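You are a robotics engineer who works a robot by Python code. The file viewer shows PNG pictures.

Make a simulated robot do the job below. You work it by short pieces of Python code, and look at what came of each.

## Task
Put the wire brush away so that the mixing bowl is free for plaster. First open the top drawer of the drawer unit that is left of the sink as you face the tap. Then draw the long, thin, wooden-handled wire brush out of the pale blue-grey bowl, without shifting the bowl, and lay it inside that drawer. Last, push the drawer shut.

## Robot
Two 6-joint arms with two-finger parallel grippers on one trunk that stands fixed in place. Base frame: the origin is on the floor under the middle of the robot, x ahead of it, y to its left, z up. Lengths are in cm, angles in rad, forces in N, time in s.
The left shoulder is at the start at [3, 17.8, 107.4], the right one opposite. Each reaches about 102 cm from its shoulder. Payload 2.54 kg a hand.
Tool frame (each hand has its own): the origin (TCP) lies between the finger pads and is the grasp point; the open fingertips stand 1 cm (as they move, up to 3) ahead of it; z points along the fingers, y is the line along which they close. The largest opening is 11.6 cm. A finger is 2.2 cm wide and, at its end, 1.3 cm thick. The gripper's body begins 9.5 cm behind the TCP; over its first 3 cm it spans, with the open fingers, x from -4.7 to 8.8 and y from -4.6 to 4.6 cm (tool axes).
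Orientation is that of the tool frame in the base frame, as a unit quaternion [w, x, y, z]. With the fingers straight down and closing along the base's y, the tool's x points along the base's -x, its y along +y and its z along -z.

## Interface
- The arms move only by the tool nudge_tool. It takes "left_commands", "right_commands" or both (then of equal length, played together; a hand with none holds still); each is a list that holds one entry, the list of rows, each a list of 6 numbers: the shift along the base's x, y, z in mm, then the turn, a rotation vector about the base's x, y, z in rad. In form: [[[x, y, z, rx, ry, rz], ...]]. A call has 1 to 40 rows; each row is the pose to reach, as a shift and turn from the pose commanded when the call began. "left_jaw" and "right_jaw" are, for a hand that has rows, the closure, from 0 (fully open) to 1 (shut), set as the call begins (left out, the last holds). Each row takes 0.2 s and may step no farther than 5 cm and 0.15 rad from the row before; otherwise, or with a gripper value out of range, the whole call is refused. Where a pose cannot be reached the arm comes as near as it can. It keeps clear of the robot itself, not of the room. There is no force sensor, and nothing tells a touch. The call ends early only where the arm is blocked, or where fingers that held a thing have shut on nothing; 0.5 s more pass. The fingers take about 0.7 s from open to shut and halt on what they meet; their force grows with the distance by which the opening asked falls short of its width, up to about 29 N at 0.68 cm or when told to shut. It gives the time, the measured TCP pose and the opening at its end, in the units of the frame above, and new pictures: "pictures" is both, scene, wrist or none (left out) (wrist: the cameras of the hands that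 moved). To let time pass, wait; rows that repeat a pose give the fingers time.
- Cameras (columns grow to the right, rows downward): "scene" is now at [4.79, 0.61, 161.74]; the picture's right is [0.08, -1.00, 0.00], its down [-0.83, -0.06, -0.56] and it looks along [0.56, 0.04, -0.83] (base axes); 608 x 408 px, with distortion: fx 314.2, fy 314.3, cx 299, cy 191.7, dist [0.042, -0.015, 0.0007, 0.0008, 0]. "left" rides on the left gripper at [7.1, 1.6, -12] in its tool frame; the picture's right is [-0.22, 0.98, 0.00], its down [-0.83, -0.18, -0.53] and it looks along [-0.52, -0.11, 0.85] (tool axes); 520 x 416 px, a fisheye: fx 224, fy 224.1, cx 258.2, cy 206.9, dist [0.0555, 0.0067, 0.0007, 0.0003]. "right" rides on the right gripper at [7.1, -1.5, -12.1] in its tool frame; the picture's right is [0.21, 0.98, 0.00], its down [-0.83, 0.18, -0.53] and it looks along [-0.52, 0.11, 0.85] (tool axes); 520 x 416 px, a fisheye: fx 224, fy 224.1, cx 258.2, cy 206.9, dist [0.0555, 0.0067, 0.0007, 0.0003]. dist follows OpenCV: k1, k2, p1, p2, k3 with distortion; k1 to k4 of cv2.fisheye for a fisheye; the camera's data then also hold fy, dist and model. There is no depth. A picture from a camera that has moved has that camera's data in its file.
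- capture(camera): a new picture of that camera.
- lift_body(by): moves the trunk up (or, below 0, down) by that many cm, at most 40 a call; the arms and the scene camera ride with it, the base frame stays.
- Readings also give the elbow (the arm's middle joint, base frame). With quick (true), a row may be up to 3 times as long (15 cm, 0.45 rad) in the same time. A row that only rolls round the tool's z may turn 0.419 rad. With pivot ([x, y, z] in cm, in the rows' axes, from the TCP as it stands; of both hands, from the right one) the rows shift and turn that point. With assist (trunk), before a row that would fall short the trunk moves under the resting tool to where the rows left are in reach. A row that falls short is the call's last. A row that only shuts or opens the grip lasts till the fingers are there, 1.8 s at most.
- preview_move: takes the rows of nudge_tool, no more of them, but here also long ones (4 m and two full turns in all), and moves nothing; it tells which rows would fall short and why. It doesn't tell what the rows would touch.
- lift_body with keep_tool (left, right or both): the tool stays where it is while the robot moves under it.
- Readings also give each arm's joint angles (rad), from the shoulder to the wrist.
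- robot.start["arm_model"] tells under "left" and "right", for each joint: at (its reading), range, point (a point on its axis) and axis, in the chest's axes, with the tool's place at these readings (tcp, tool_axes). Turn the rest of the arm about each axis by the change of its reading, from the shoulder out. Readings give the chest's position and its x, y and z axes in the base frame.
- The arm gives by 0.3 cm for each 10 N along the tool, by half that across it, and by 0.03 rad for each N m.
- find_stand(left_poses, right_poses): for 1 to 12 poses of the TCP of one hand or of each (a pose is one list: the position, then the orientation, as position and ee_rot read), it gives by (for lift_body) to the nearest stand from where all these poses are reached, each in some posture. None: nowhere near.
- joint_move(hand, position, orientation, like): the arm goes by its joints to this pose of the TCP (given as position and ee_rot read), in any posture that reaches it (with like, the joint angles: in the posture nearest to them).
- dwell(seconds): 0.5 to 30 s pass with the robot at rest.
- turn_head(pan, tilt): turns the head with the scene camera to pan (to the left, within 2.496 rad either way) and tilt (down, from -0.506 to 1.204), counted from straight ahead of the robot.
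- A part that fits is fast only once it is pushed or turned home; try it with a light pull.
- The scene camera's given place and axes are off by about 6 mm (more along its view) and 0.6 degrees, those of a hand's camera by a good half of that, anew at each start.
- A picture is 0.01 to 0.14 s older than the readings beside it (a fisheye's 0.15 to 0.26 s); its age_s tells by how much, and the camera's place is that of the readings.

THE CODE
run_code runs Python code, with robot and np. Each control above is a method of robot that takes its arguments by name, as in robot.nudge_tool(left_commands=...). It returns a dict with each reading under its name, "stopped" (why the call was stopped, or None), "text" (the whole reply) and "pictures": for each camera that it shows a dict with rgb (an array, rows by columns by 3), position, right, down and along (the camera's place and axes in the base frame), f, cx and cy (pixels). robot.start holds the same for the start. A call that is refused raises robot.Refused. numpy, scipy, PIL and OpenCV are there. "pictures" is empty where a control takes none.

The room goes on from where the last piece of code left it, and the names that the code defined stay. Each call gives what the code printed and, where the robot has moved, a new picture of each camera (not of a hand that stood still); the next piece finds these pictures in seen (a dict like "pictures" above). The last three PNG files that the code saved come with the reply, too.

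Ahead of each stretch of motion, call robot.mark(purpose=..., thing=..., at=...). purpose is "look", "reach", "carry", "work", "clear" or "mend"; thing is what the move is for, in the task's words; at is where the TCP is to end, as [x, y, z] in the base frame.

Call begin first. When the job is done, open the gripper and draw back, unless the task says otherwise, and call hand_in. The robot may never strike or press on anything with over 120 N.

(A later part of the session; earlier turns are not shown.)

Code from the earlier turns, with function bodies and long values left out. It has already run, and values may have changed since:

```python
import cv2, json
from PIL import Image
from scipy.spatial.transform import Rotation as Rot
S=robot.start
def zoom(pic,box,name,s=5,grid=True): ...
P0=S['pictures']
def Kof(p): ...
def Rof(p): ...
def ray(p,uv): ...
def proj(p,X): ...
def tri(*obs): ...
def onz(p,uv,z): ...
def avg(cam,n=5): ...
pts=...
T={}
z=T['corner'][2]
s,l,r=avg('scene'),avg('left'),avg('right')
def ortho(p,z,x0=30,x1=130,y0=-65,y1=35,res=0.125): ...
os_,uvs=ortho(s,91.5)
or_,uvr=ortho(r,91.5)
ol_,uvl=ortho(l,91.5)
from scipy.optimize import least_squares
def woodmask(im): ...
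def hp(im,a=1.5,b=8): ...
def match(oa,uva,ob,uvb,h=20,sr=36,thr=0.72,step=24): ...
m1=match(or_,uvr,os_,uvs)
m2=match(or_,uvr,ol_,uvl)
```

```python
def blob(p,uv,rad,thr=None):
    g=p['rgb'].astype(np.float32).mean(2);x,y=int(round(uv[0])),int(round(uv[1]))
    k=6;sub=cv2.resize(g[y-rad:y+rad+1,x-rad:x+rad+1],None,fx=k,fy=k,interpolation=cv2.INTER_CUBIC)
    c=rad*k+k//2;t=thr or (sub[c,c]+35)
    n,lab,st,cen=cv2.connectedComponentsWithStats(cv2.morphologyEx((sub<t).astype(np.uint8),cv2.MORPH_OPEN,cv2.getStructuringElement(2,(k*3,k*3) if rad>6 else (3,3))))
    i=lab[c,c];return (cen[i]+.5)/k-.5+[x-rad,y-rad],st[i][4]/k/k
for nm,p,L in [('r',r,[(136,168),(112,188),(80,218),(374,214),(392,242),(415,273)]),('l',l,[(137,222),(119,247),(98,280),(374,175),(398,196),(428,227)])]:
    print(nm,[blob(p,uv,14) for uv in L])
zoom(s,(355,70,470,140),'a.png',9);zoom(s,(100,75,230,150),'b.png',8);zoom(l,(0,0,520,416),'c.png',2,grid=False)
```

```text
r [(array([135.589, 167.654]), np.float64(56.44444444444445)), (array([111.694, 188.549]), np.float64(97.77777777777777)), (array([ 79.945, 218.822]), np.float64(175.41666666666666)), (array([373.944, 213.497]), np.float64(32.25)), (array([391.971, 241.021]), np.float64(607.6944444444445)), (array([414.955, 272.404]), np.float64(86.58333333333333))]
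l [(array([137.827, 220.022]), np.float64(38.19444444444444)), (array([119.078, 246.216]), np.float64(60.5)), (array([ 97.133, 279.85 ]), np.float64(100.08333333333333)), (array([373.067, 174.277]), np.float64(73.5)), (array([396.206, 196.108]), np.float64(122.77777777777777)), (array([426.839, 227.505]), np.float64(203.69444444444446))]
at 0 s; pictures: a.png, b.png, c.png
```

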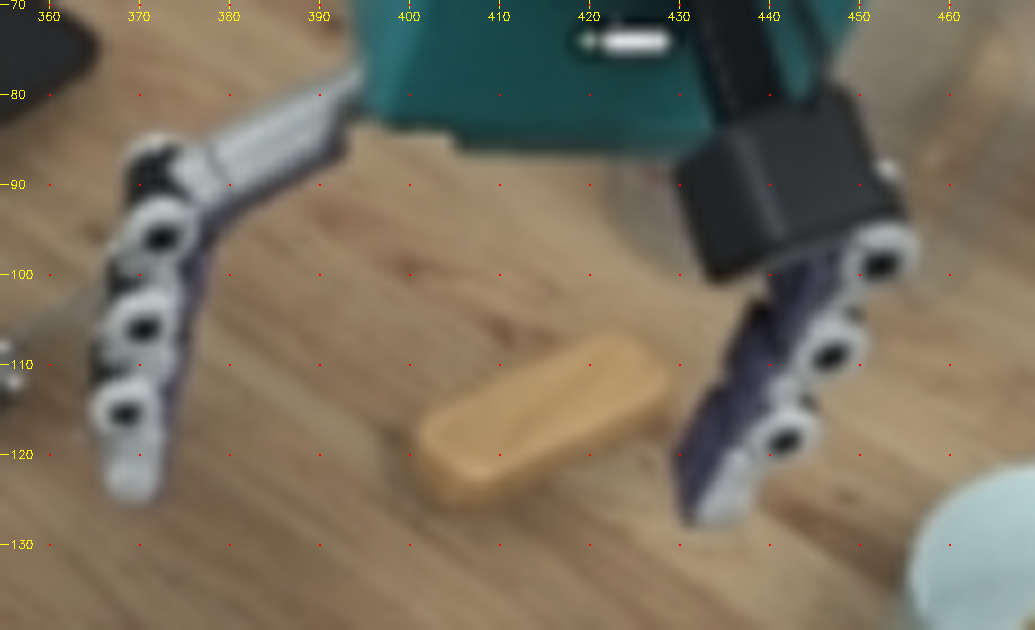

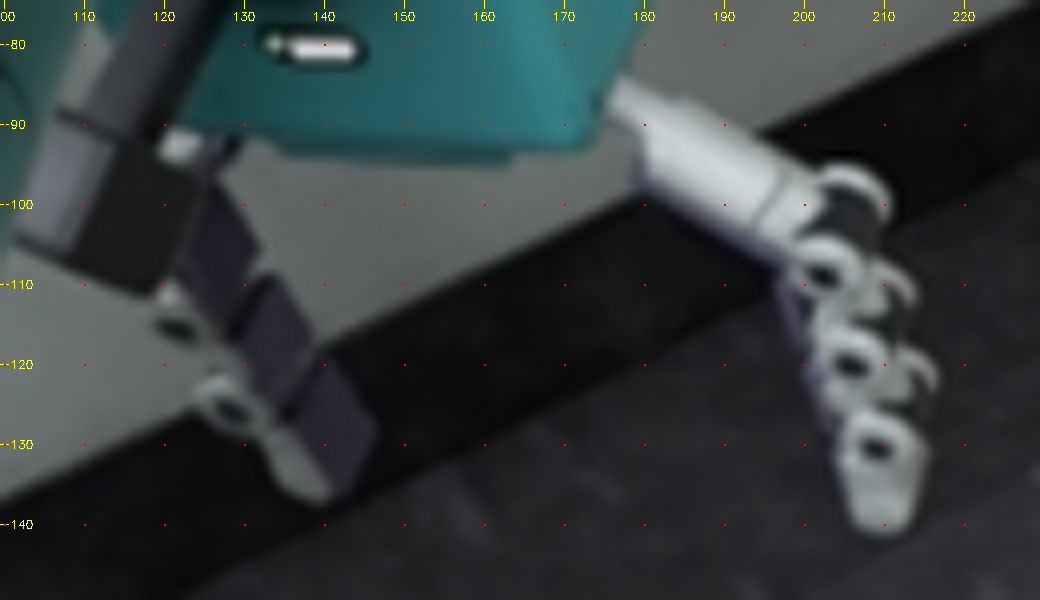

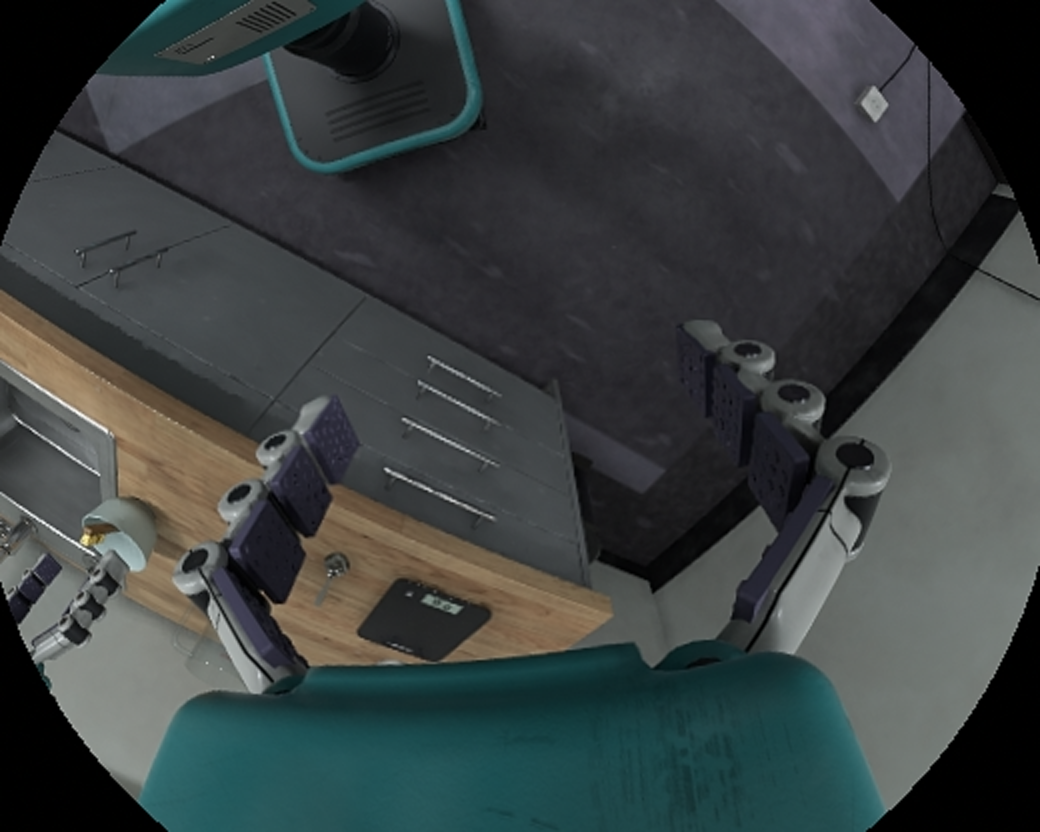

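```python
def Rq(q): return Rot.from_quat([q[1],q[2],q[3],q[0]]).as_matrix()
def qR(R): q=Rot.from_matrix(R).as_quat();return [q[3],q[0],q[1],q[2]]
def corr(p,c):
    q=dict(p);R0=Rof(p);R=R0@Rot.from_rotvec(c[3:]).as_matrix()
    q['position']=np.array(p['position'])+R0@c[:3];q['right'],q['down'],q['along']=R.T;return q
print(blob(r,(393,239.5),14,thr=75))
caps=[('r','right',-1,0,(135.6,167.7)),('r','right',-1,1,(111.7,188.5)),('r','right',-1,2,(79.9,218.8)),('r','right',1,0,(373.9,213.5)),('r','right',1,2,(415,272.4)),
('l','left',-1,0,(137.8,220)),('l','left',-1,1,(119.1,246.2)),('l','left',-1,2,(97.1,279.9)),('l','left',1,0,(373.1,174.3)),('l','left',1,1,(396.2,196.1)),('l','left',1,2,(426.8,227.5)),
('s','right',1,0,(368.4,115.4)),('s','right',1,1,(370.4,106)),('s','right',1,2,(372.3,95.8)),('s','right',-1,0,(441.8,118.5)),('s','right',-1,1,(446.9,109)),('s','right',-1,2,(452.3,98.8)),
('s','left',-1,0,(209,130.3)),('s','left',-1,1,(205.8,120)),('s','left',-1,2,(202.3,108.7)),('s','left',1,0,(128,125.3)),('s','left',1,1,(121.7,115.2)),
('l','right',1,0,(47.8,285.5)),('l','right',1,1,(39.8,297.4)),('l','right',1,2,(31.7,310))]
ends={k:[(dict(scene='s',left='l',right='r')[[n for n in P0 if P0[n] is p][0]],uv) for p,uv in o] for k,o in pts.items()}
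def res(x):
    C={'s':corr(s,x[0:6]),'l':corr(l,x[6:12]),'r':corr(r,x[12:18])};zc=x[18];hx,hy,yaw,L=x[19:23];hz=x[23:27];cx=x[27];cyz=x[28:34].reshape(3,2)
    R=[x[0:3]/[.4,.4,.6],x[3:6]/.007,x[6:9]/.25,x[9:12]/.004,x[12:15]/.25,x[15:18]/.004]
    for ms,c in((m1,'s'),(m2,'l')):
        X=np.array([onz(C['r'],m[0],zc) for m in ms]);R.append(((proj(C[c],X)-np.array([m[1] for m in ms]))/.6).ravel())
    for i in range(4):
        for e,sg in(('a',1),('b',-1)):
            X=[hx+sg*L/2*np.cos(yaw),hy+sg*L/2*np.sin(yaw),hz[i]]
            for c,uv in ends['h%d%s'%(i+1,e)]:R.append((proj(C[c],X)[0]-uv)/.5)
    for k in('corner','btn','top'):
        o=[(C[c],uv) for c,uv in ends[k]]
        A=np.zeros((3,3));b=np.zeros(3)
        for p,uv in o:
            oo,d=ray(p,uv);M=np.eye(3)-np.outer(d,d);A+=M;b+=M@oo
        X=np.linalg.solve(A,b)
        for p,uv in o:R.append((proj(p,X)[0]-uv)/.7)
    for c,h,sg,i,uv in caps:
        X=np.array(S[h+'_position'])+Rq(S[h+'_ee_rot'])@[cx,sg*cyz[i,0],cyz[i,1]];R.append((proj(C[c],X)[0]-uv)/1.0)
    return np.concatenate(R)
x0=np.r_[np.zeros(18),92,80,5.4,.785,20,81,67,53,41,1.3,6.5,-1.5,6.8,-4,7,-6.5]
F=least_squares(res,x0,loss='soft_l1',x_scale='jac');x=F.x
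print(x[:18].reshape(3,6),x[18:],np.median(abs(F.fun)),np.sqrt(np.diag(np.linalg.inv(F.jac.T@F.jac))))
print(F.fun[-2*len(caps):].reshape(-1,2).T)
CAL={'scene':x[0:6],'left':x[6:12],'right':x[12:18]}
C={'s':corr(s,x[0:6]),'l':corr(l,x[6:12]),'r':corr(r,x[12:18])}
for k in ends: print(k,*tri(*[(C[c],uv) for c,uv in ends[k]]))
```

```text
(array([392.41 , 238.946]), np.float64(56.02777777777778))
[[ 0.468  0.588 -0.229 -0.01  -0.004  0.004]
 [ 0.497 -0.057 -0.022  0.001  0.004  0.004]
 [-0.093  0.14   0.015 -0.004  0.003 -0.001]] [90.731 80.679  5.647  0.793 20.127 79.722 65.325 50.955 38.405  1.279
  7.092 -1.564  7.145 -4.     7.202 -6.431] 0.22838489257719186 [0.165 0.235 0.199 0.002 0.002 0.002 0.055 0.193 0.173 0.002 0.001 0.001
 0.061 0.193 0.173 0.002 0.002 0.002 0.214 0.314 0.096 0.005 0.121 0.273
 0.323 0.374 0.43  0.194 0.052 0.194 0.052 0.189 0.051 0.184]
[[ 0.261  0.24   0.141 -0.23  -0.378 -0.259  0.073 -0.138  0.163  0.084
   0.247 -0.023  0.004  0.253 -0.043  0.052  0.24   0.264  0.164  0.116
   0.362 -0.447  0.086 -0.205 -0.636]
 [ 0.003 -0.012 -0.233  0.186  0.259  0.39   0.069 -0.083 -0.061 -0.103
  -0.108  0.16  -0.017 -0.058  0.215  0.106  0.019  0.024 -0.141 -0.148
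   0.444 -0.089  0.201  0.044 -0.025]]
h1a [87.75 12.8  79.75] [[0.1, 0.3], [0.1, 0.3], [0.1, 0.1]]
h1b [73.6  -1.52 79.73] [[0.3, 0.2], [0.2, 0.1], [0.3, 0.1]]
h2a [87.96 12.89 65.07] [[-0.3, 0.4], [-0.2, 0.0], [-0.1, 0.4]]
h2b [73.37 -1.49 65.69] [[0.3, 0.2], [0.2, 0.2], [0.3, -0.1]]
h3a [87.71 12.86 50.9 ] [[-0.4, -0.0], [-0.2, 0.0], [-0.2, -0.0]]
h3b [73.67 -1.47 50.99] [[0.2, 0.3], [0.1, 0.3], [0.2, -0.0]]
h4a [87.77 12.8  38.37] [[0.0, 0.4], [-0.1, 0.1], [0.1, 0.3]]
h4b [73.68 -1.56 38.3 ] [[0.1, 0.3], [-0.1, 0.0], [0.1, 0.3]]
corner [104.48  29.4   90.65] [[-0.1, -0.1], [-0.1, -0.2], [-0.0, 0.1]]
btn [88.11 -0.39 92.83] [[0.2, -0.1], [0.1, 0.1], [0.2, -0.2]]
post1a [88.37  8.94 80.03] [[-0.0, 0.1], [0.0, 0.1]]
post1b [77.05 -2.33 80.11] [[0.1, -0.5], [0.0, -0.5]]
top [ 58.81 -35.93 103.94] [[0.0, -0.0], [-0.0, -0.0], [0.0, -0.0]]
bristle [ 60.03 -37.38 104.88] [[-0.0, -0.0], [0.2, 0.4], [-0.1, -1.0]]
bot [ 69.8  -46.56  89.7 ] [[-0.6, 0.3], [-0.7, 0.2]]
sinkc [ 51.8  -36.69  91.08] [[-0.5, 0.1], [-0.7, -0.1]]
at 0 s; pictures: none, as the robot has not moved
```

```python
rim={'s':[(456,133),(459,126.3),(466,121.8),(475,120.5),(485,122),(495,127),(502.5,134),(505.8,143),(502,151.2),(494,154.7),(485,154.7),(475,152.7),(460,143)],
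'r':[(72,152),(83,147.8),(95,151.2),(64.2,170),(66,161),(66.5,185),(73,196.5),(83,206),(93,210.5),(119,182),(115,171.5)],
'l':[(47,257.8),(41.2,261),(72.3,281),(68,285),(69,273.5),(61,265.5)]}
def rr(x): return [np.linalg.norm(onz(C[c],uv,x[2])[:2]-x[:2])-x[3] for c in rim for uv in rim[c]]
B=least_squares(rr,[64,-41,99,7]);print(B.x,B.fun)
bowl=B.x
zc=90.73
E=np.array([onz(C[c],uv,zc) for c,uv in [('s',(241,65.3)),('s',(389,184)),('r',(358.3,312.8)),('r',(260,155)),('r',(150,0)),('l',(306.3,307.4)),('l',(166,251))]]);print(E)
print(np.degrees(np.arctan(np.polyfit(E[:,0],E[:,1],1)[0])))
def draw(p,segs,box,name,sc=8):
    x0,y0,x1,y1=box
    im=cv2.resize(np.ascontiguousarray(p['rgb'][y0:y1,x0:x1]),None,fx=sc,fy=sc,interpolation=cv2.INTER_CUBIC)
    for sg in segs:
        sg=np.array(sg,float)
        sg=np.concatenate([np.linspace(a,b,12) for a,b in zip(sg[:-1],sg[1:])])
        uv=(proj(p,sg)-[x0,y0]+.5)*sc
        cv2.polylines(im,[uv.astype(np.int32)],False,(255,0,0),1)
    Image.fromarray(im).save(name)
th=np.linspace(0,2*np.pi,40);circ=np.c_[bowl[0]+bowl[3]*np.cos(th),bowl[1]+bowl[3]*np.sin(th),np.full(40,bowl[2])]
top=np.array([58.81,-35.93,103.94])
for z in(91.5,92,93,94): print(onz(C['s'],(475.5,150),z),onz(C['r'],(105.5,175),z))
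bot=onz(C['r'],(105.5,174),92)
draw(C['s'],[circ,[top,bot]],(440,105,520,180),'a.png',10)
draw(C['r'],[circ,[top,bot]],(55,130,145,220),'b.png',10)
draw(C['l'],[circ,[top,bot]],(25,235,90,295),'c.png',13)
```

```text
[ 66.28  -43.143  98.782   6.119] [ 0.054 -0.073 -0.014  0.065  0.143 -0.001 -0.021  0.02   0.129  0.135
 -0.005  0.069  0.125 -0.068  0.1    0.061 -0.168 -0.196  0.044  0.109
  0.072 -0.123 -0.084 -0.012 -0.052 -0.095 -0.02  -0.08   0.03  -0.148]
[[104.321  29.323  90.73 ]
 [ 55.054 -20.303  90.73 ]
 [104.282  29.256  90.73 ]
 [ 59.418 -15.212  90.73 ]
 [ 36.754 -37.569  90.73 ]
 [104.506  29.422  90.73 ]
 [ 69.859  -4.932  90.73 ]]
44.817958282431555
[ 68.271 -45.569  91.5  ] [ 68.628 -45.052  91.5  ]
[ 67.814 -45.243  92.   ] [ 68.329 -44.687  92.   ]
[ 66.9   -44.591  93.   ] [ 67.732 -43.958  93.   ]
[ 65.986 -43.94   94.   ] [ 67.134 -43.228  94.   ]
at 0 s; pictures: a.png, b.png, c.png
```

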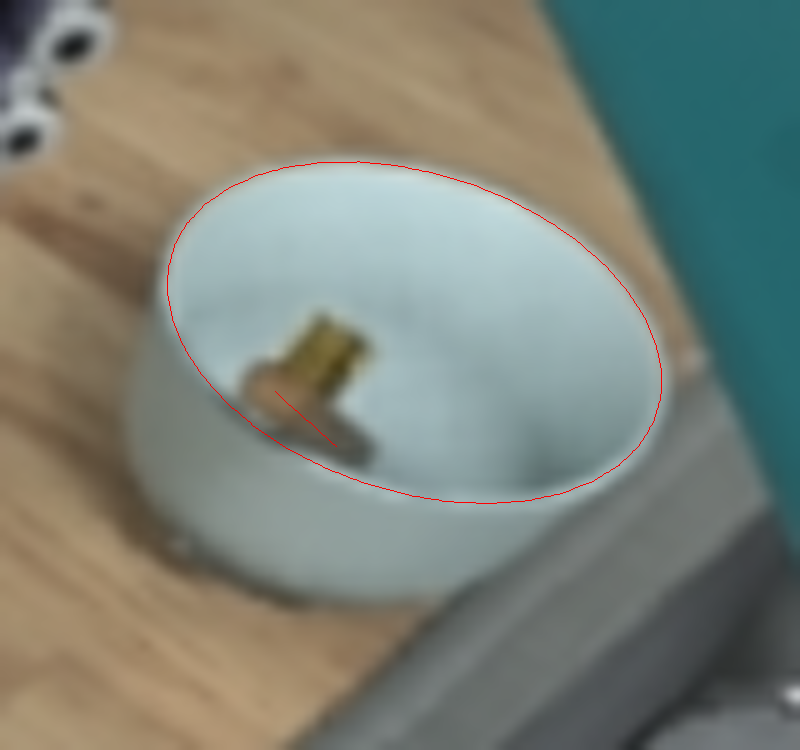

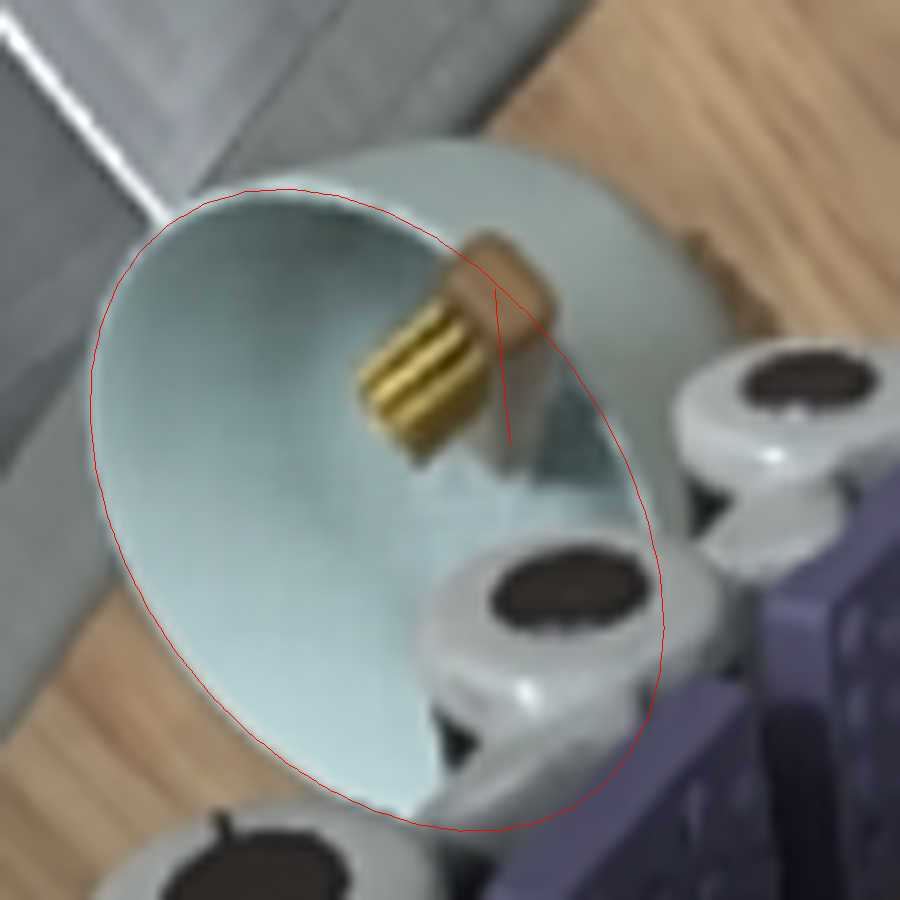

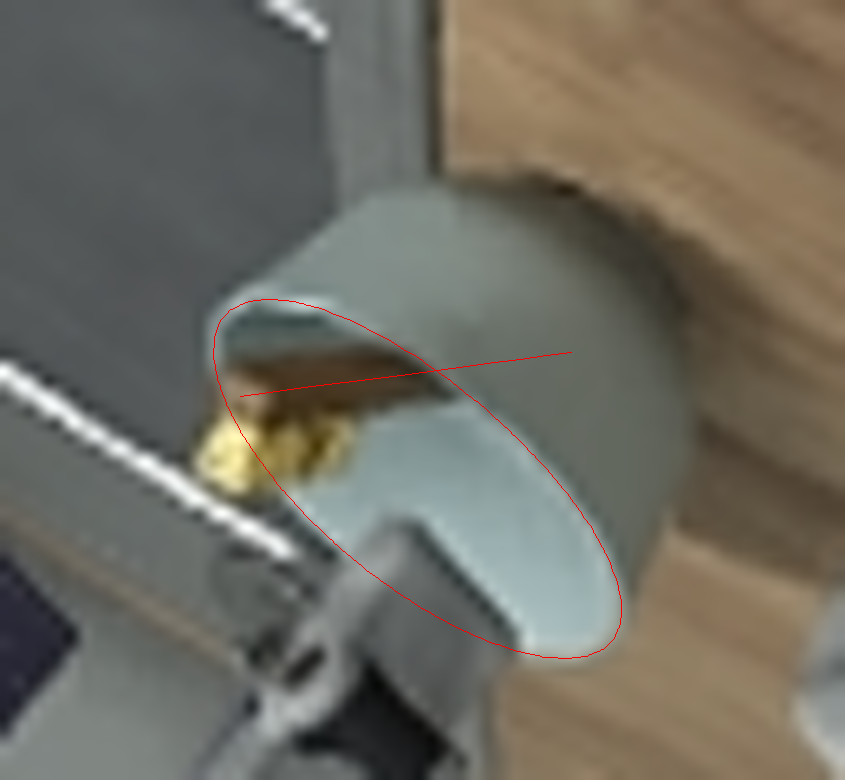

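```python
yaw=np.radians(45.0);U=np.array([np.cos(yaw),np.sin(yaw),0]);N=np.array([-np.sin(yaw),np.cos(yaw),0]);Z=np.array([0,0,1.])
H=np.array([80.68,5.65,79.72])
CMD={h:(np.array(S[h+'_position'],float),Rq(S[h+'_ee_rot'])) for h in('left','right')}
def frame(z,x):
    z=z/np.linalg.norm(z);x=x-z*(x@z);x/=np.linalg.norm(x);return np.array([x,np.cross(z,x),z]).T
def ease(t): return 0.5-0.5*np.cos(np.pi*np.clip(t,0,1))
def slerp(R0,R1,t): return Rot.from_rotvec(Rot.from_matrix(R1@R0.T).as_rotvec()*t).as_matrix()@R0
def bez(P,t):
    P=[np.array(p,float) for p in P]
    while len(P)>1:P=[a+(b-a)*t for a,b in zip(P[:-1],P[1:])]
    return P[0]
def path(p0,R0,p1,R1,n,via=(),rspan=(0,1)):
    return [(bez([p0,*via,p1],ease(t)),slerp(R0,R1,ease((t-rspan[0])/(rspan[1]-rspan[0])))) for t in np.arange(1,n+1)/n]
def rows(h,poses):
    p0,R0=CMD[h];return [[float(v) for v in np.r_[(p-p0)*10,Rot.from_matrix(R@R0.T).as_rotvec()]] for p,R in poses]
def steps(h,poses):
    Q=[CMD[h]]+poses
    return max(np.linalg.norm(a[0]-b[0]) for a,b in zip(Q,Q[1:])),max(Rot.from_matrix(a[1]@b[1].T).magnitude() for a,b in zip(Q,Q[1:]))
def go(h,poses,jaw=None,**k):
    a={h+'_commands':[rows(h,poses)]}
    if jaw is not None:a[h+'_jaw']=jaw
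    o=robot.nudge_tool(**a,**k);print(o['text'])
    CMD[h]=poses[-1]
    print('err',np.array(o[h+'_position'])-poses[-1][0],Rot.from_matrix(Rq(o[h+'_ee_rot'])@poses[-1][1].T).as_rotvec(),'stopped',o['stopped'])
    return o
t=np.radians(18);RL=frame(-N*np.cos(t)-Z*np.sin(t),-U)
GL=H-1.7*RL[:,2];preL=GL-7*RL[:,2]
pl=path(*CMD['left'],preL,RL,19,via=[preL-10*RL[:,2]],rspan=(0,.9))
print(steps('left',pl),preL)
print(robot.preview_move(left_commands=[rows('left',pl+[(GL,RL),(GL+14*N,RL),(GL+28*N,RL)])])['text'])
```

```text
(np.float64(4.964885846144066), 0.1332977350268421) [74.829 11.501 82.408]
left hand would fall short: row 22 (row 22: joint 3 at its end (1 is at the shoulder); short by 9.2 cm and 0.0 rad; the last pose is in reach with the trunk moved by -10.0 cm; with assist the robot looks for a place from which the rows are in reach)
at 0 s; pictures: scene
```

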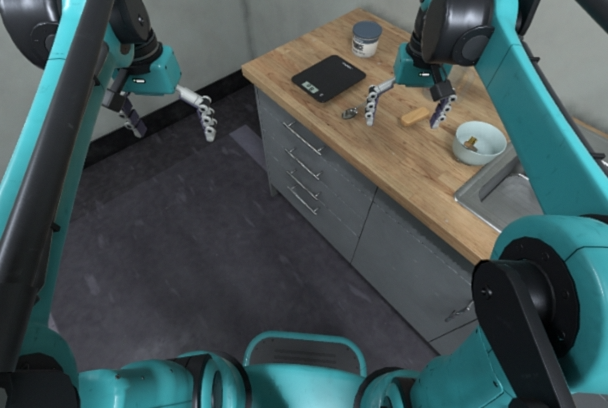

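```python
def pose(p,R): return [float(v) for v in [*p,*qR(R)]]
bot=np.array([69,-45.6,92.]);A=(bot-top)/np.linalg.norm(bot-top);Ah=np.r_[A[:2],0]/np.linalg.norm(A[:2]);print(A,np.degrees(np.arcsin(A[2])))
ln=np.radians(15);RG=frame(-Z*np.cos(ln)-Ah*np.sin(ln),-Ah)
GR=top+4*A-1.8*RG[:,2]
tp=np.radians(25);RP=frame(-Z*np.cos(tp)+U*np.sin(tp),-U)
PP=H+11*N-8*U;PP[2]=77
print(robot.find_stand(left_poses=[pose(GL,RL),pose(GL+28*N,RL)],right_poses=[pose(GR,RG),pose(GR-14*A+2*Z,RG),pose(PP,RP),pose(PP+25*Z,RP)])['text'])
for td in(22,25,28,32):
    t=np.radians(td);R_=frame(-N*np.cos(t)-Z*np.sin(t),-U);G_=H-1.7*R_[:,2]
    print(td,robot.preview_move(left_commands=[rows('left',[(G_+d*N,R_) for d in(0,14,20,24,28)])])['text'])
```

```text
[ 0.553 -0.524 -0.648] -40.3627356738602
by: -10.0
22 left hand would fall short: row 4, 5 (row 4: joint 3 at its end (1 is at the shoulder); short by 2.7 cm and 0.0 rad; the last pose is in reach with the trunk moved by -5.0 cm; with assist the robot looks for a place from which the rows are in reach)
25 left hand would fall short: row 5 (row 5: joint 3 at its end (1 is at the shoulder); short by 4.1 cm and 0.0 rad; the last pose is in reach with the trunk moved by -5.0 cm; with assist the robot looks for a place from which the rows are in reach)
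28 left hand would fall short: row 5 (row 5: joint 3 at its end (1 is at the shoulder); short by 2.1 cm and 0.0 rad; the last pose is in reach with the trunk moved by -5.0 cm; with assist the robot looks for a place from which the rows are in reach)
32 every row is in reach
at 0 s; pictures: scene
```

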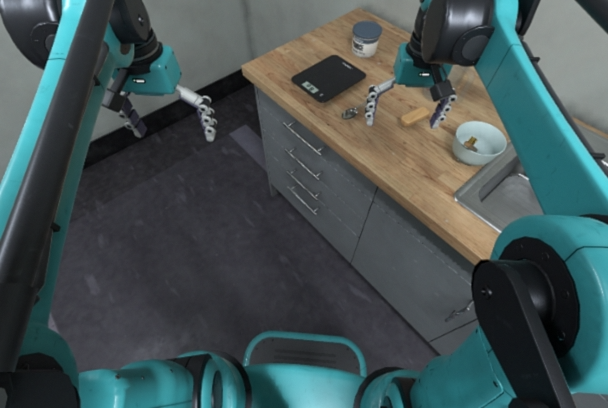

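```python
t=np.radians(20);RL=frame(-N*np.cos(t)-Z*np.sin(t),-U)
GL=H-1.7*RL[:,2];preL=GL-6*RL[:,2]
robot.mark(purpose="reach",thing="handle of the top drawer",at=[float(v) for v in GL])
o=robot.lift_body(by=-10,keep_tool='right');print(o['text'])
for h in('left','right'):CMD[h]=(np.array(o[h+'_position'],float),Rq(o[h+'_ee_rot']))
pl=path(*CMD['left'],preL,RL,18,via=[preL-10*RL[:,2]],rspan=(0,.9));print(steps('left',pl))
pv=robot.preview_move(left_commands=[rows('left',pl+[(GL,RL),(GL+14*N,RL),(GL+28*N,RL)])])['text'];print(pv)
if 'every row' in pv: o=go('left',pl,jaw=0.62)
```

```text
clock: 2.1
left_position: [43.16, 25.73, 110.53]
left_ee_rot: [0.0, 0.0, 1.0, 0.0]
left_grip_width: 11.6
left_joint angles: [0.195, -0.054, 0.0, 1.494, 0.0, 1.571, -0.197]
left_elbow: [0.75, 17.28, 132.65]
right_position: [53.67, -16.88, 115.84]
right_ee_rot: [0.0, 0.0, 1.0, 0.0]
right_grip_width: 11.6
right_joint angles: [-0.019, 0.26, 0.0, 1.288, 0.0, 1.571, 0.019]
right_elbow: [11.86, -17.71, 131.59]
trunk travel left (down, up): [-2.2, 51.8]
chest position: [0.28, 0.01, 97.45]
chest axes: [[1.0, 0.0, -0.0023], [0.0, 1.0, -0.0002], [0.0023, 0.0002, 1.0]]
head pan, tilt: [0.077, 0.976]
(np.float64(4.511830276245069), 0.13752060367106983)
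every row is in reach
clock: 6.7
left_position: [75.37, 10.84, 82.31]
left_ee_rot: [0.221, -0.313, 0.758, -0.528]
left_grip_width: 4.43
left_joint angles: [0.162, 0.935, 0.0, 2.555, 1.147, 0.986, 0.237]
left_elbow: [30.88, 22.75, 118.15]
right_position: [53.74, -16.85, 115.88]
right_ee_rot: [0.0, 0.0, 1.0, 0.0]
right_grip_width: 11.6
right_joint angles: [-0.019, 0.257, 0.0, 1.29, 0.0, 1.569, 0.019]
right_elbow: [11.85, -17.59, 131.45]
left joints allow a turn about the tool's z of: [3.142, -2.618]
trunk travel left (down, up): [-2.2, 51.8]
chest position: [0.34, -0.06, 97.35]
chest axes: [[1.0, 0.0, -0.0033], [0.0, 1.0, -0.0002], [0.0033, 0.0002, 1.0]]
head pan, tilt: [0.077, 0.976]
err [-0.194  0.074 -0.044] [ 0.005 -0.001  0.001] stopped None
at 7 s; pictures: scene, left
```

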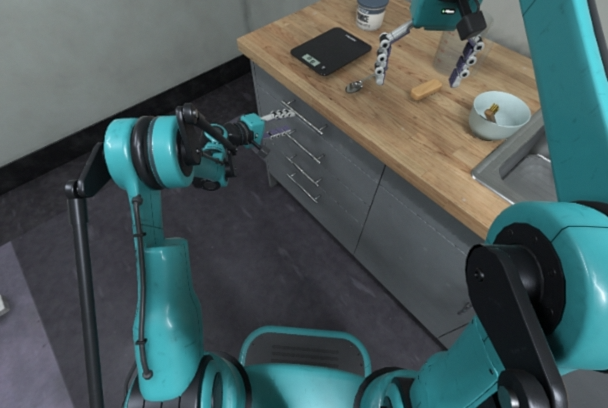

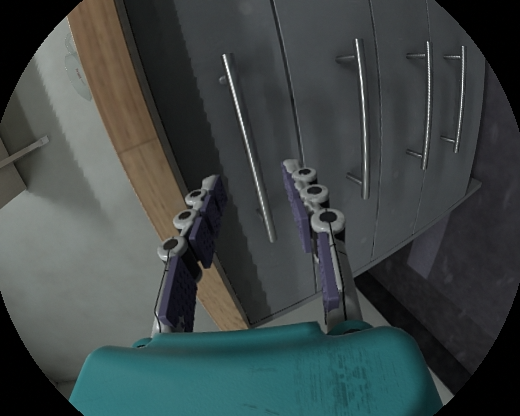

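```python
l1=corr(avg('left',3),CAL['left']);s1=corr(avg('scene',3),CAL['scene'])
pL,RLm=np.array(o['left_position']),Rq(o['left_ee_rot'])
segs=[[H-10*U,H+10*U],[H-8*U,H-8*U-3.1*N],[H+8*U,H+8*U-3.1*N]]
H2=H-14.4*Z;segs+=[[H2-10*U,H2+10*U],[H2-8*U,H2-8*U-3.1*N],[H2+8*U,H2+8*U-3.1*N]]
draw(l1,segs,(150,30,390,270),'a.png',4)
draw(s1,segs,(220,80,350,180),'b.png',7)
def intool(p,uv,pT,RT,xv):
    oo,d=ray(p,uv);oo=RT.T@(oo-pT);d=RT.T@d;return oo+d*(xv-oo[0])/d[0]
for uv in[(196,194),(184,215),(171,243),(304,172),(315,191),(328,216)]:
    b=blob(l1,uv,14,thr=70)[0];print(b,intool(l1,b,pL,RLm,1.28))
for uv in[(219,176),(283,161)]:print(intool(l1,uv,pL,RLm,1.1))
print(tri((l1,(227.5,55)),*[(C[c],uv) for c,uv in ends['h1b']]),tri((l1,(273,241.5)),*[(C[c],uv) for c,uv in ends['h1a']]))
```

```text
[195.293 193.396] [ 1.28  -3.464  0.47 ]
[184.351 214.978] [ 1.28  -3.521 -1.988]
[170.146 244.129] [ 1.28  -3.584 -4.416]
[304.245 171.286] [1.28 3.57 0.45]
[314.108 189.966] [ 1.28   3.628 -1.998]
[327.835 216.612] [ 1.28   3.694 -4.421]
[ 1.1   -2.268  2.945]
[1.1   2.516 3.251]
(array([73.85, -1.49, 79.45]), [[-0.6, -2.7], [0.2, 0.1], [0.8, 0.1], [-0.1, 0.3]]) (array([87.81, 12.83, 79.68]), [[-0.3, -0.4], [0.1, 0.3], [0.3, 0.2], [0.1, 0.1]])
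at 7 s; pictures: a.png, b.png
```

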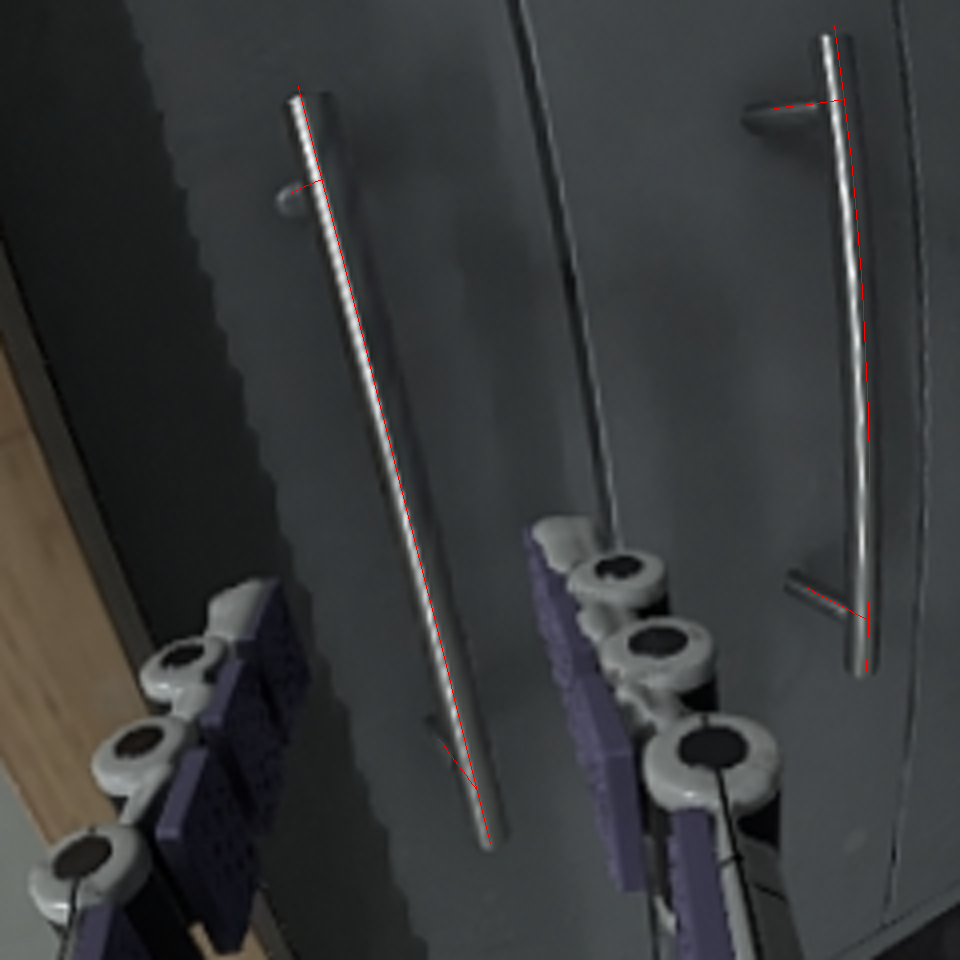

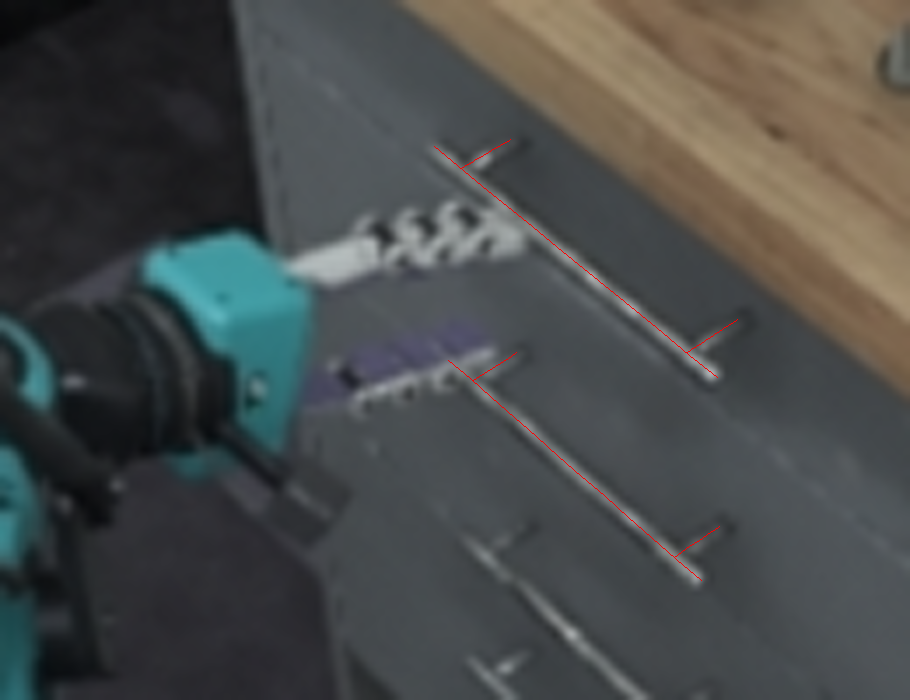

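```python
H=np.array([80.75,5.6,79.52]);GL=H-1.2*RL[:,2]
robot.mark(purpose="reach",thing="handle of the top drawer",at=[float(v) for v in GL])
o=go('left',path(*CMD['left'],GL,RL,5))
o=go('left',[(GL,RL)],jaw=1.0)
```

```text
clock: 8.2
left_position: [79.8, 6.42, 80.06]
left_ee_rot: [0.221, -0.313, 0.758, -0.528]
left_grip_width: 4.43
left_joint angles: [0.079, 1.052, 0.0, 2.498, 1.122, 0.911, 0.281]
left_elbow: [33.55, 20.52, 115.12]
right_position: [53.74, -16.87, 115.88]
right_ee_rot: [0.0, 0.0, 1.0, 0.0]
right_grip_width: 11.6
right_joint angles: [-0.019, 0.255, 0.0, 1.29, 0.0, 1.569, 0.019]
right_elbow: [11.95, -17.4, 131.64]
left joints allow a turn about the tool's z of: [3.142, -2.618]
trunk travel left (down, up): [-2.2, 51.8]
chest position: [0.36, -0.07, 97.35]
chest axes: [[1.0, 0.0001, -0.0035], [-0.0001, 1.0, -0.0001], [0.0035, 0.0001, 1.0]]
head pan, tilt: [0.077, 0.976]
err [-0.153  0.023  0.13 ] [ 0.005 -0.001  0.001] stopped None
clock: 9.1
left_position: [79.82, 6.38, 80.11]
left_ee_rot: [0.221, -0.315, 0.756, -0.53]
left_grip_width: 1.14
left_joint angles: [0.079, 1.054, 0.0, 2.498, 1.127, 0.909, 0.281]
left_elbow: [33.71, 20.13, 115.1]
right_position: [53.73, -16.88, 115.88]
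right_ee_rot: [0.0, 0.0, 1.0, 0.0]
right_grip_width: 11.6
right_joint angles: [-0.019, 0.257, 0.0, 1.29, 0.0, 1.569, 0.019]
right_elbow: [11.98, -17.6, 131.57]
left joints allow a turn about the tool's z of: [3.142, -2.618]
trunk travel left (down, up): [-2.2, 51.8]
chest position: [0.33, -0.08, 97.35]
chest axes: [[1.0, -0.0001, -0.0031], [0.0001, 1.0, 0.0], [0.0031, 0.0, 1.0]]
head pan, tilt: [0.077, 0.976]
err [-0.133 -0.017  0.18 ] [-0.001 -0.001  0.004] stopped None
at 9 s; pictures: scene, left
```

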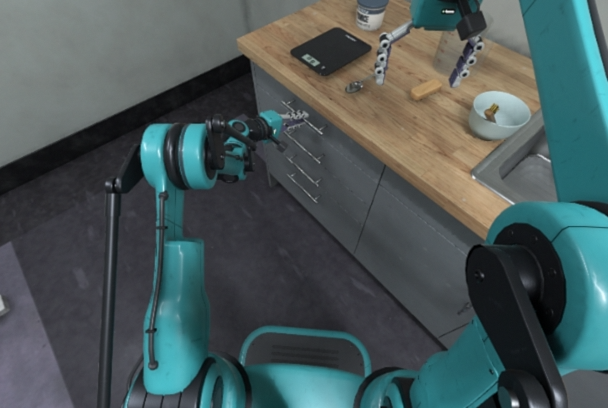

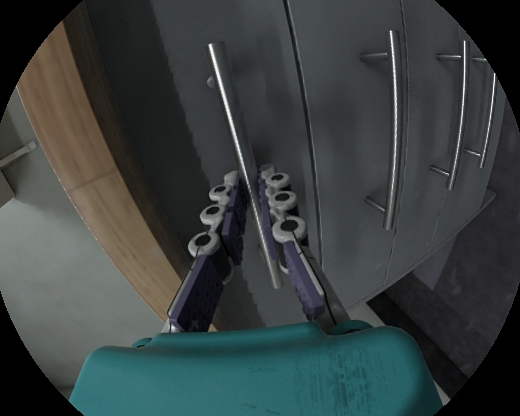

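```python
l_shut=seen['left'];s_shut=seen['scene'];o_shut=o
robot.mark(purpose="work",thing="top drawer (pull it open)",at=[float(v) for v in GL+25*N])
o=go('left',path(*CMD['left'],GL+25*N,RL,17))
```

```text
clock: 12.8
left_position: [62.25, 23.84, 80.2]
left_ee_rot: [0.22, -0.313, 0.756, -0.532]
left_grip_width: 1.14
left_joint angles: [0.483, 0.895, 0.0, 2.812, 1.213, 1.288, 0.103]
left_elbow: [27.64, 30.69, 119.36]
right_position: [53.74, -16.83, 115.89]
right_ee_rot: [0.0, 0.0, 1.0, 0.0]
right_grip_width: 11.6
right_joint angles: [-0.019, 0.258, 0.0, 1.29, 0.0, 1.569, 0.019]
right_elbow: [11.98, -17.6, 131.57]
left joints allow a turn about the tool's z of: [2.967, -2.793]
trunk travel left (down, up): [-2.2, 51.8]
chest position: [0.3, -0.04, 97.35]
chest axes: [[1.0, 0.0, -0.0028], [0.0, 1.0, -0.0004], [0.0028, 0.0004, 1.0]]
head pan, tilt: [0.077, 0.976]
err [-0.025 -0.235  0.27 ] [-0.003 -0.003 -0.001] stopped None
at 13 s; pictures: scene, left
```

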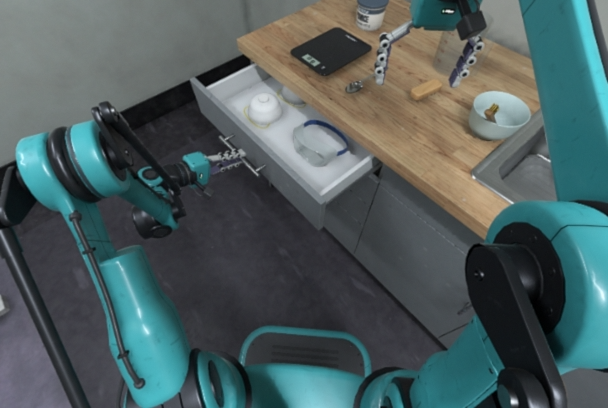

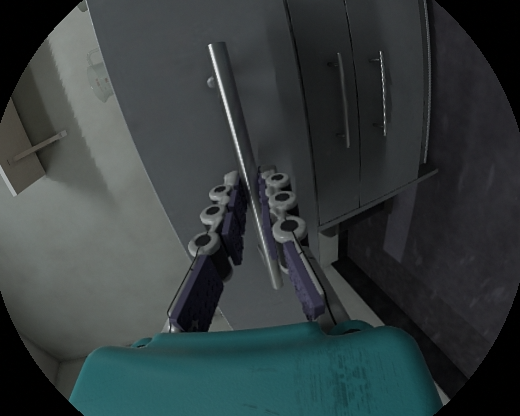

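```python
s2=corr(avg('scene'),CAL['scene']);r2=corr(avg('right'),CAL['right']);l2=corr(avg('left',2),CAL['left'])
zoom(s2,(185,50,395,240),'a.png',5)
zoom(r2,(230,60,460,320),'b.png',4)
```

```text
at 13 s; pictures: a.png, b.png
```

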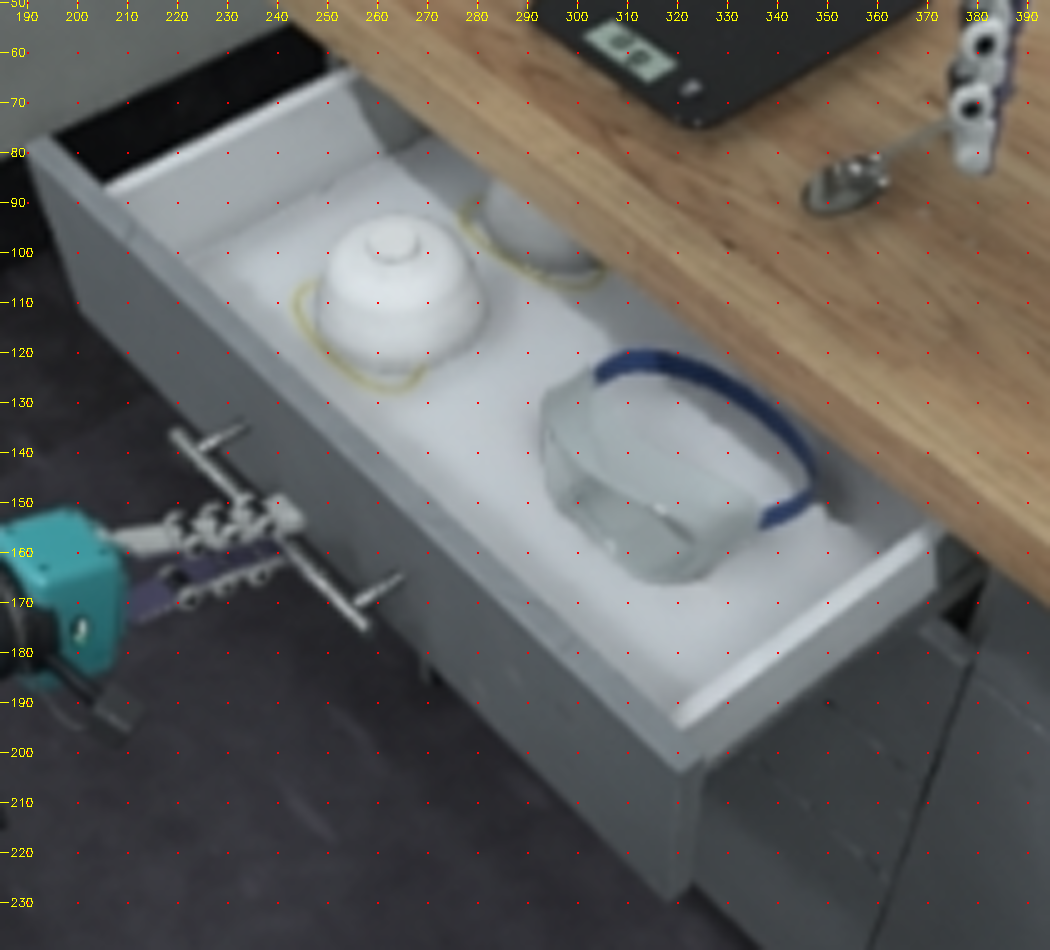

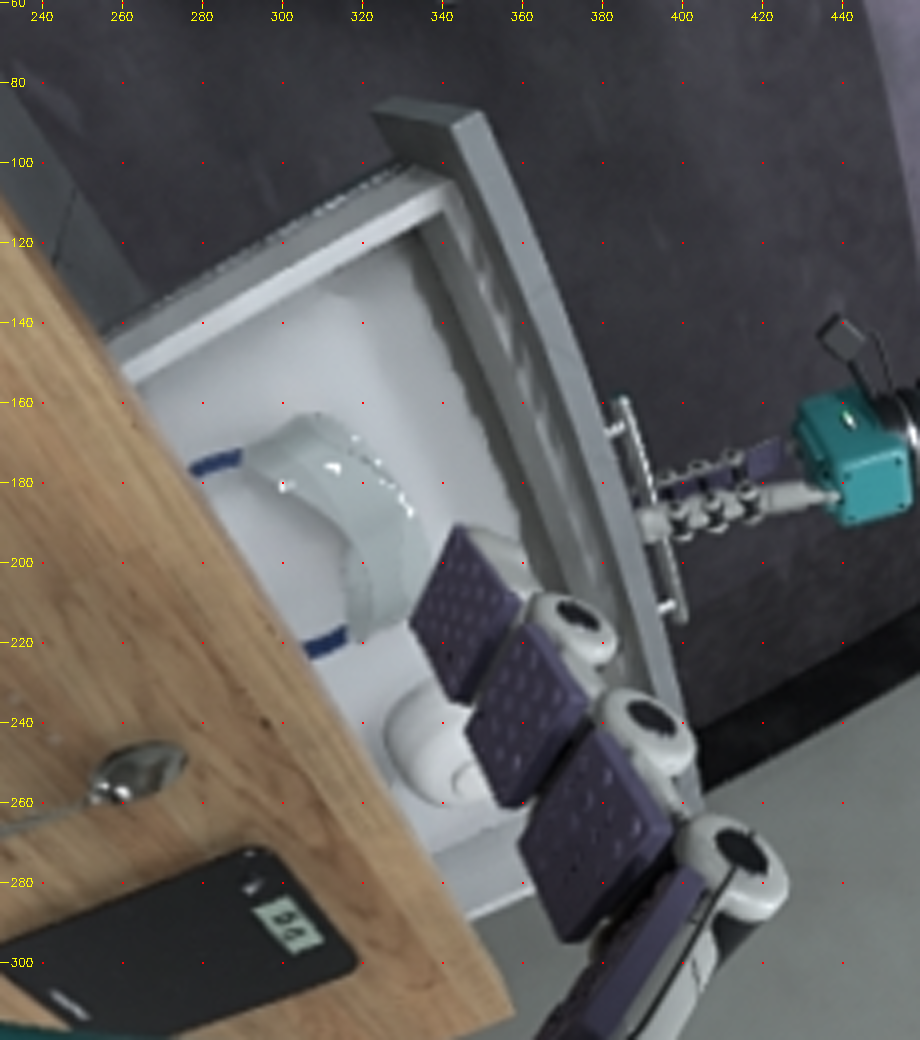

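```python
def D(X): X=np.array(X);return np.array([(X-H)@U,(X-H)@N,X[2]])
def W(u,n,z): return np.r_[(H+u*U+n*N)[:2],z]
def onp(p,uv,X0,nv): oo,d=ray(p,uv);return oo+d*((X0-oo)@nv)/(d@nv)
for k,a,b in [('front top outer R',(320.5,204),(349.5,87.5)),('front top inner R',(325.5,200.5),(342.3,91)),('front bot inner R',(323,227),(322.5,87.5)),('strap R',(337,153.5),(289.5,174)),('strap L',(304,124.5),(315.5,218.5)),('valve',(263,97.5),(347.5,255)),('bar b',(258,175),(385.3,158.5)),('bar a',(219,135.3),(400.3,214.5)),('light corner',(319,184),(307,131))]:
    X,e=tri((s2,a),(r2,b));print(k,D(X),e)
for z in(74,75,76,77,78):
    print(z,'floorL',D(onz(s2,(222,102),z)),D(onz(s2,(262,81.5),z)),D(onz(r2,(340,274),z)),'floor front',D(onz(r2,(333,118),z)),D(onz(r2,(374,203),z)))
for z in(82,83,84,85):
    print(z,'R inner top',D(onz(s2,(319,192),z)),D(onz(s2,(368,156),z)),D(onz(r2,(263,155),z)),D(onz(r2,(340,112.5),z)),'L top',D(onz(s2,(230,76),z)),D(onz(r2,(355,285),z)))
def orthoD(p,z,res=0.07):
    us=np.arange(34,-34,-res);ns=np.arange(-14,28,res);Ng,Ug=np.meshgrid(ns,us,indexing='ij')
    X=H+Ug.reshape(-1,1)*U+Ng.reshape(-1,1)*N;X[:,2]=z
    uv=proj(p,X).astype(np.float32).reshape(*Ug.shape,2);im=cv2.remap(p['rgb'],uv[...,0],uv[...,1],cv2.INTER_CUBIC)
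    for u in range(-30,31,5):
        for n in range(-10,26,5):
            c=(int((34-u)/res),int((n+14)/res));cv2.circle(im,c,1,(255,0,0),-1)
            if n==-10:cv2.putText(im,str(u),(c[0]-10,15),0,.45,(255,255,0),1)
            if u==30:cv2.putText(im,str(n),(2,c[1]+4),0,.45,(255,255,0),1)
    return im
Image.fromarray(orthoD(s2,75.5)).save('a.png');Image.fromarray(orthoD(r2,75.5)).save('b.png')
```

```text
front top outer R [-31.183  20.803  86.2  ] [[0.0, 0.0], [0.0, 0.0]]
front top inner R [-31.261  19.226  86.25 ] [[-0.0, 0.0], [-0.0, -0.0]]
front bot inner R [-31.289  19.17   72.29 ] [[-0.5, -0.4], [-0.5, -0.5]]
strap R [-18.335   1.69   78.84 ] [[-0.1, -0.1], [-0.1, -0.2]]
strap L [-3.182  1.598 79.43 ] [[-0.0, -0.0], [-0.0, -0.0]]
valve [13.951  4.83  81.16 ] [[-0.1, -0.2], [-0.1, -0.2]]
bar b [-9.892 24.784 79.76 ] [[-0.0, -0.0], [-0.0, -0.0]]
bar a [10.444 24.742 79.51 ] [[0.1, 0.2], [0.1, 0.2]]
light corner [-22.564  10.953  74.46 ] [[4.1, 3.1], [4.3, 4.3]]
74 floorL [28.906 12.999 74.   ] [28.632 -4.918 74.   ] [30.844 -1.332 74.   ] floor front [-23.612  17.79   74.   ] [ 6.155 19.297 74.   ]
75 floorL [27.787 13.479 75.   ] [27.516 -4.208 75.   ] [29.519 -1.178 75.   ] floor front [-23.932  17.59   75.   ] [ 5.285 19.069 75.   ]
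76 floorL [26.667 13.958 76.   ] [26.4   -3.497 76.   ] [28.194 -1.025 76.   ] floor front [-24.252  17.39   76.   ] [ 4.416 18.842 76.   ]
77 floorL [25.548 14.438 77.   ] [25.284 -2.787 77.   ] [26.868 -0.872 77.   ] floor front [-24.571  17.19   77.   ] [ 3.546 18.614 77.   ]
78 floorL [24.429 14.917 78.   ] [24.168 -2.077 78.   ] [25.543 -0.719 78.   ] floor front [-24.891  16.991  78.   ] [ 2.677 18.386 78.   ]
82 R inner top [-26.48   16.692  82.   ] [-26.564  -2.202  82.   ] [-26.747  -0.647  82.   ] [-26.493  18.059  82.   ] L top [29.324  7.416 82.   ] [29.898  2.563 82.   ]
83 R inner top [-26.932  17.173  83.   ] [-27.015  -1.449  83.   ] [-27.054  -0.482  83.   ] [-26.806  17.818  83.   ] L top [28.07   8.031 83.   ] [28.363  2.659 83.   ]
84 R inner top [-27.384  17.655  84.   ] [-27.466  -0.696  84.   ] [-27.361  -0.317  84.   ] [-27.119  17.578  84.   ] L top [26.816  8.646 84.   ] [26.829  2.754 84.   ]
85 R inner top [-27.836  18.136  85.   ] [-27.917   0.057  85.   ] [-27.669  -0.152  85.   ] [-27.432  17.338  85.   ] L top [25.562  9.261 85.   ] [25.295  2.849 85.   ]
at 13 s; pictures: a.png, b.png
```

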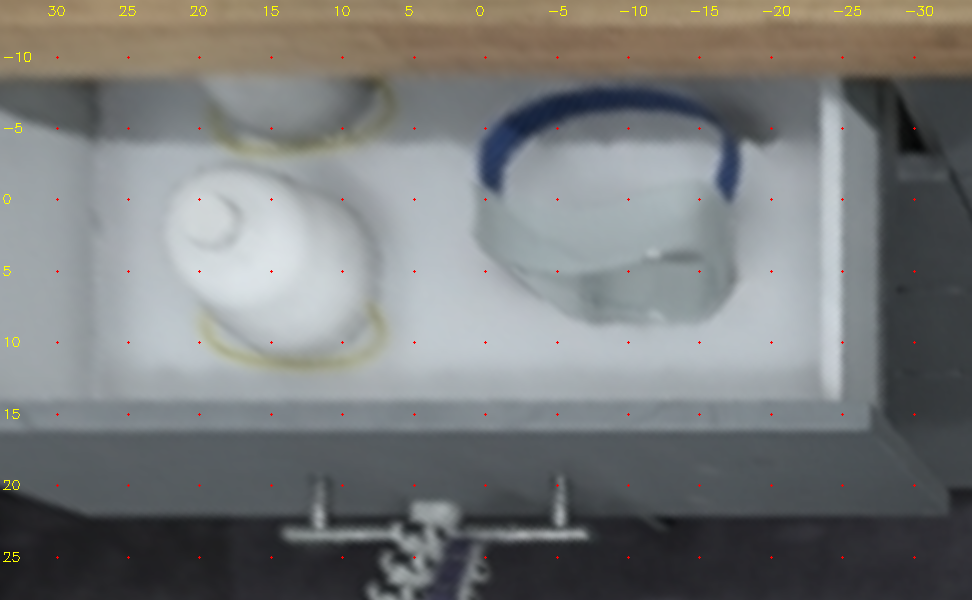

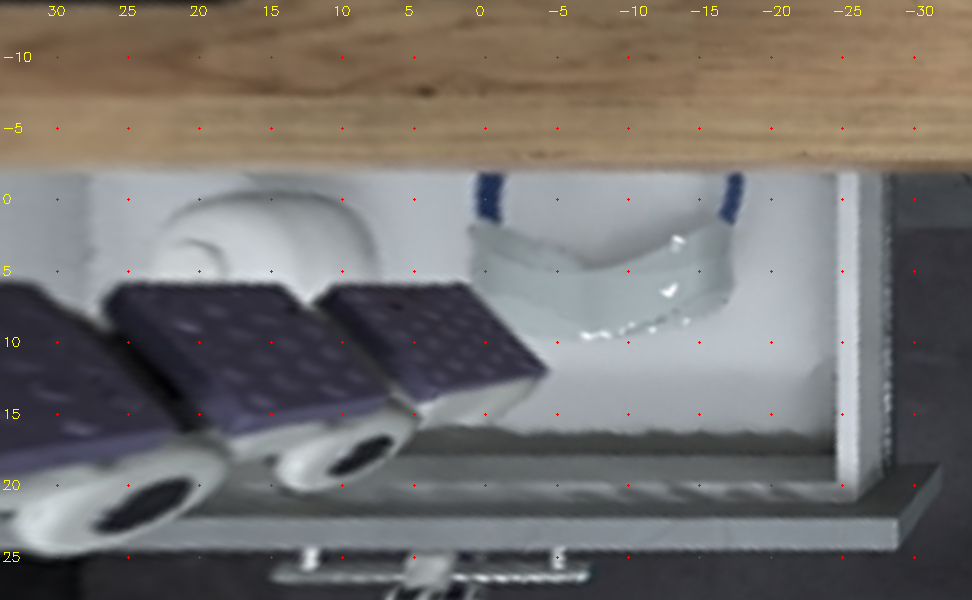

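```python
lsh=corr(l_shut,CAL['left'])
zoom(l2,(0,0,150,260),'a.png',4);zoom(l1,(0,0,150,260),'b.png',4);zoom(C['l'],(0,200,130,380),'c.png',5)
X,e=tri((l2,(66,133)),(l1,(48,139)),(lsh,(35,145)));print(X,D(X),e)
X,e=tri((l2,(46,174)),(l1,(28,189)));print(X,D(X),e)
print(D(top),D(bowl[:3]))
```

```text
[116.7  -48.62 133.01] [-12.919 -63.76  133.01 ] [[0.2, -0.2], [-0.5, 0.5], [0.2, -0.3]]
[127.89 -42.3  154.21] [ -0.537 -67.203 154.21 ] [[0.2, 0.4], [-0.3, -0.4]]
[-44.88  -13.852 103.94 ] [-44.698 -24.234  98.782]
at 13 s; pictures: a.png, b.png, c.png
```

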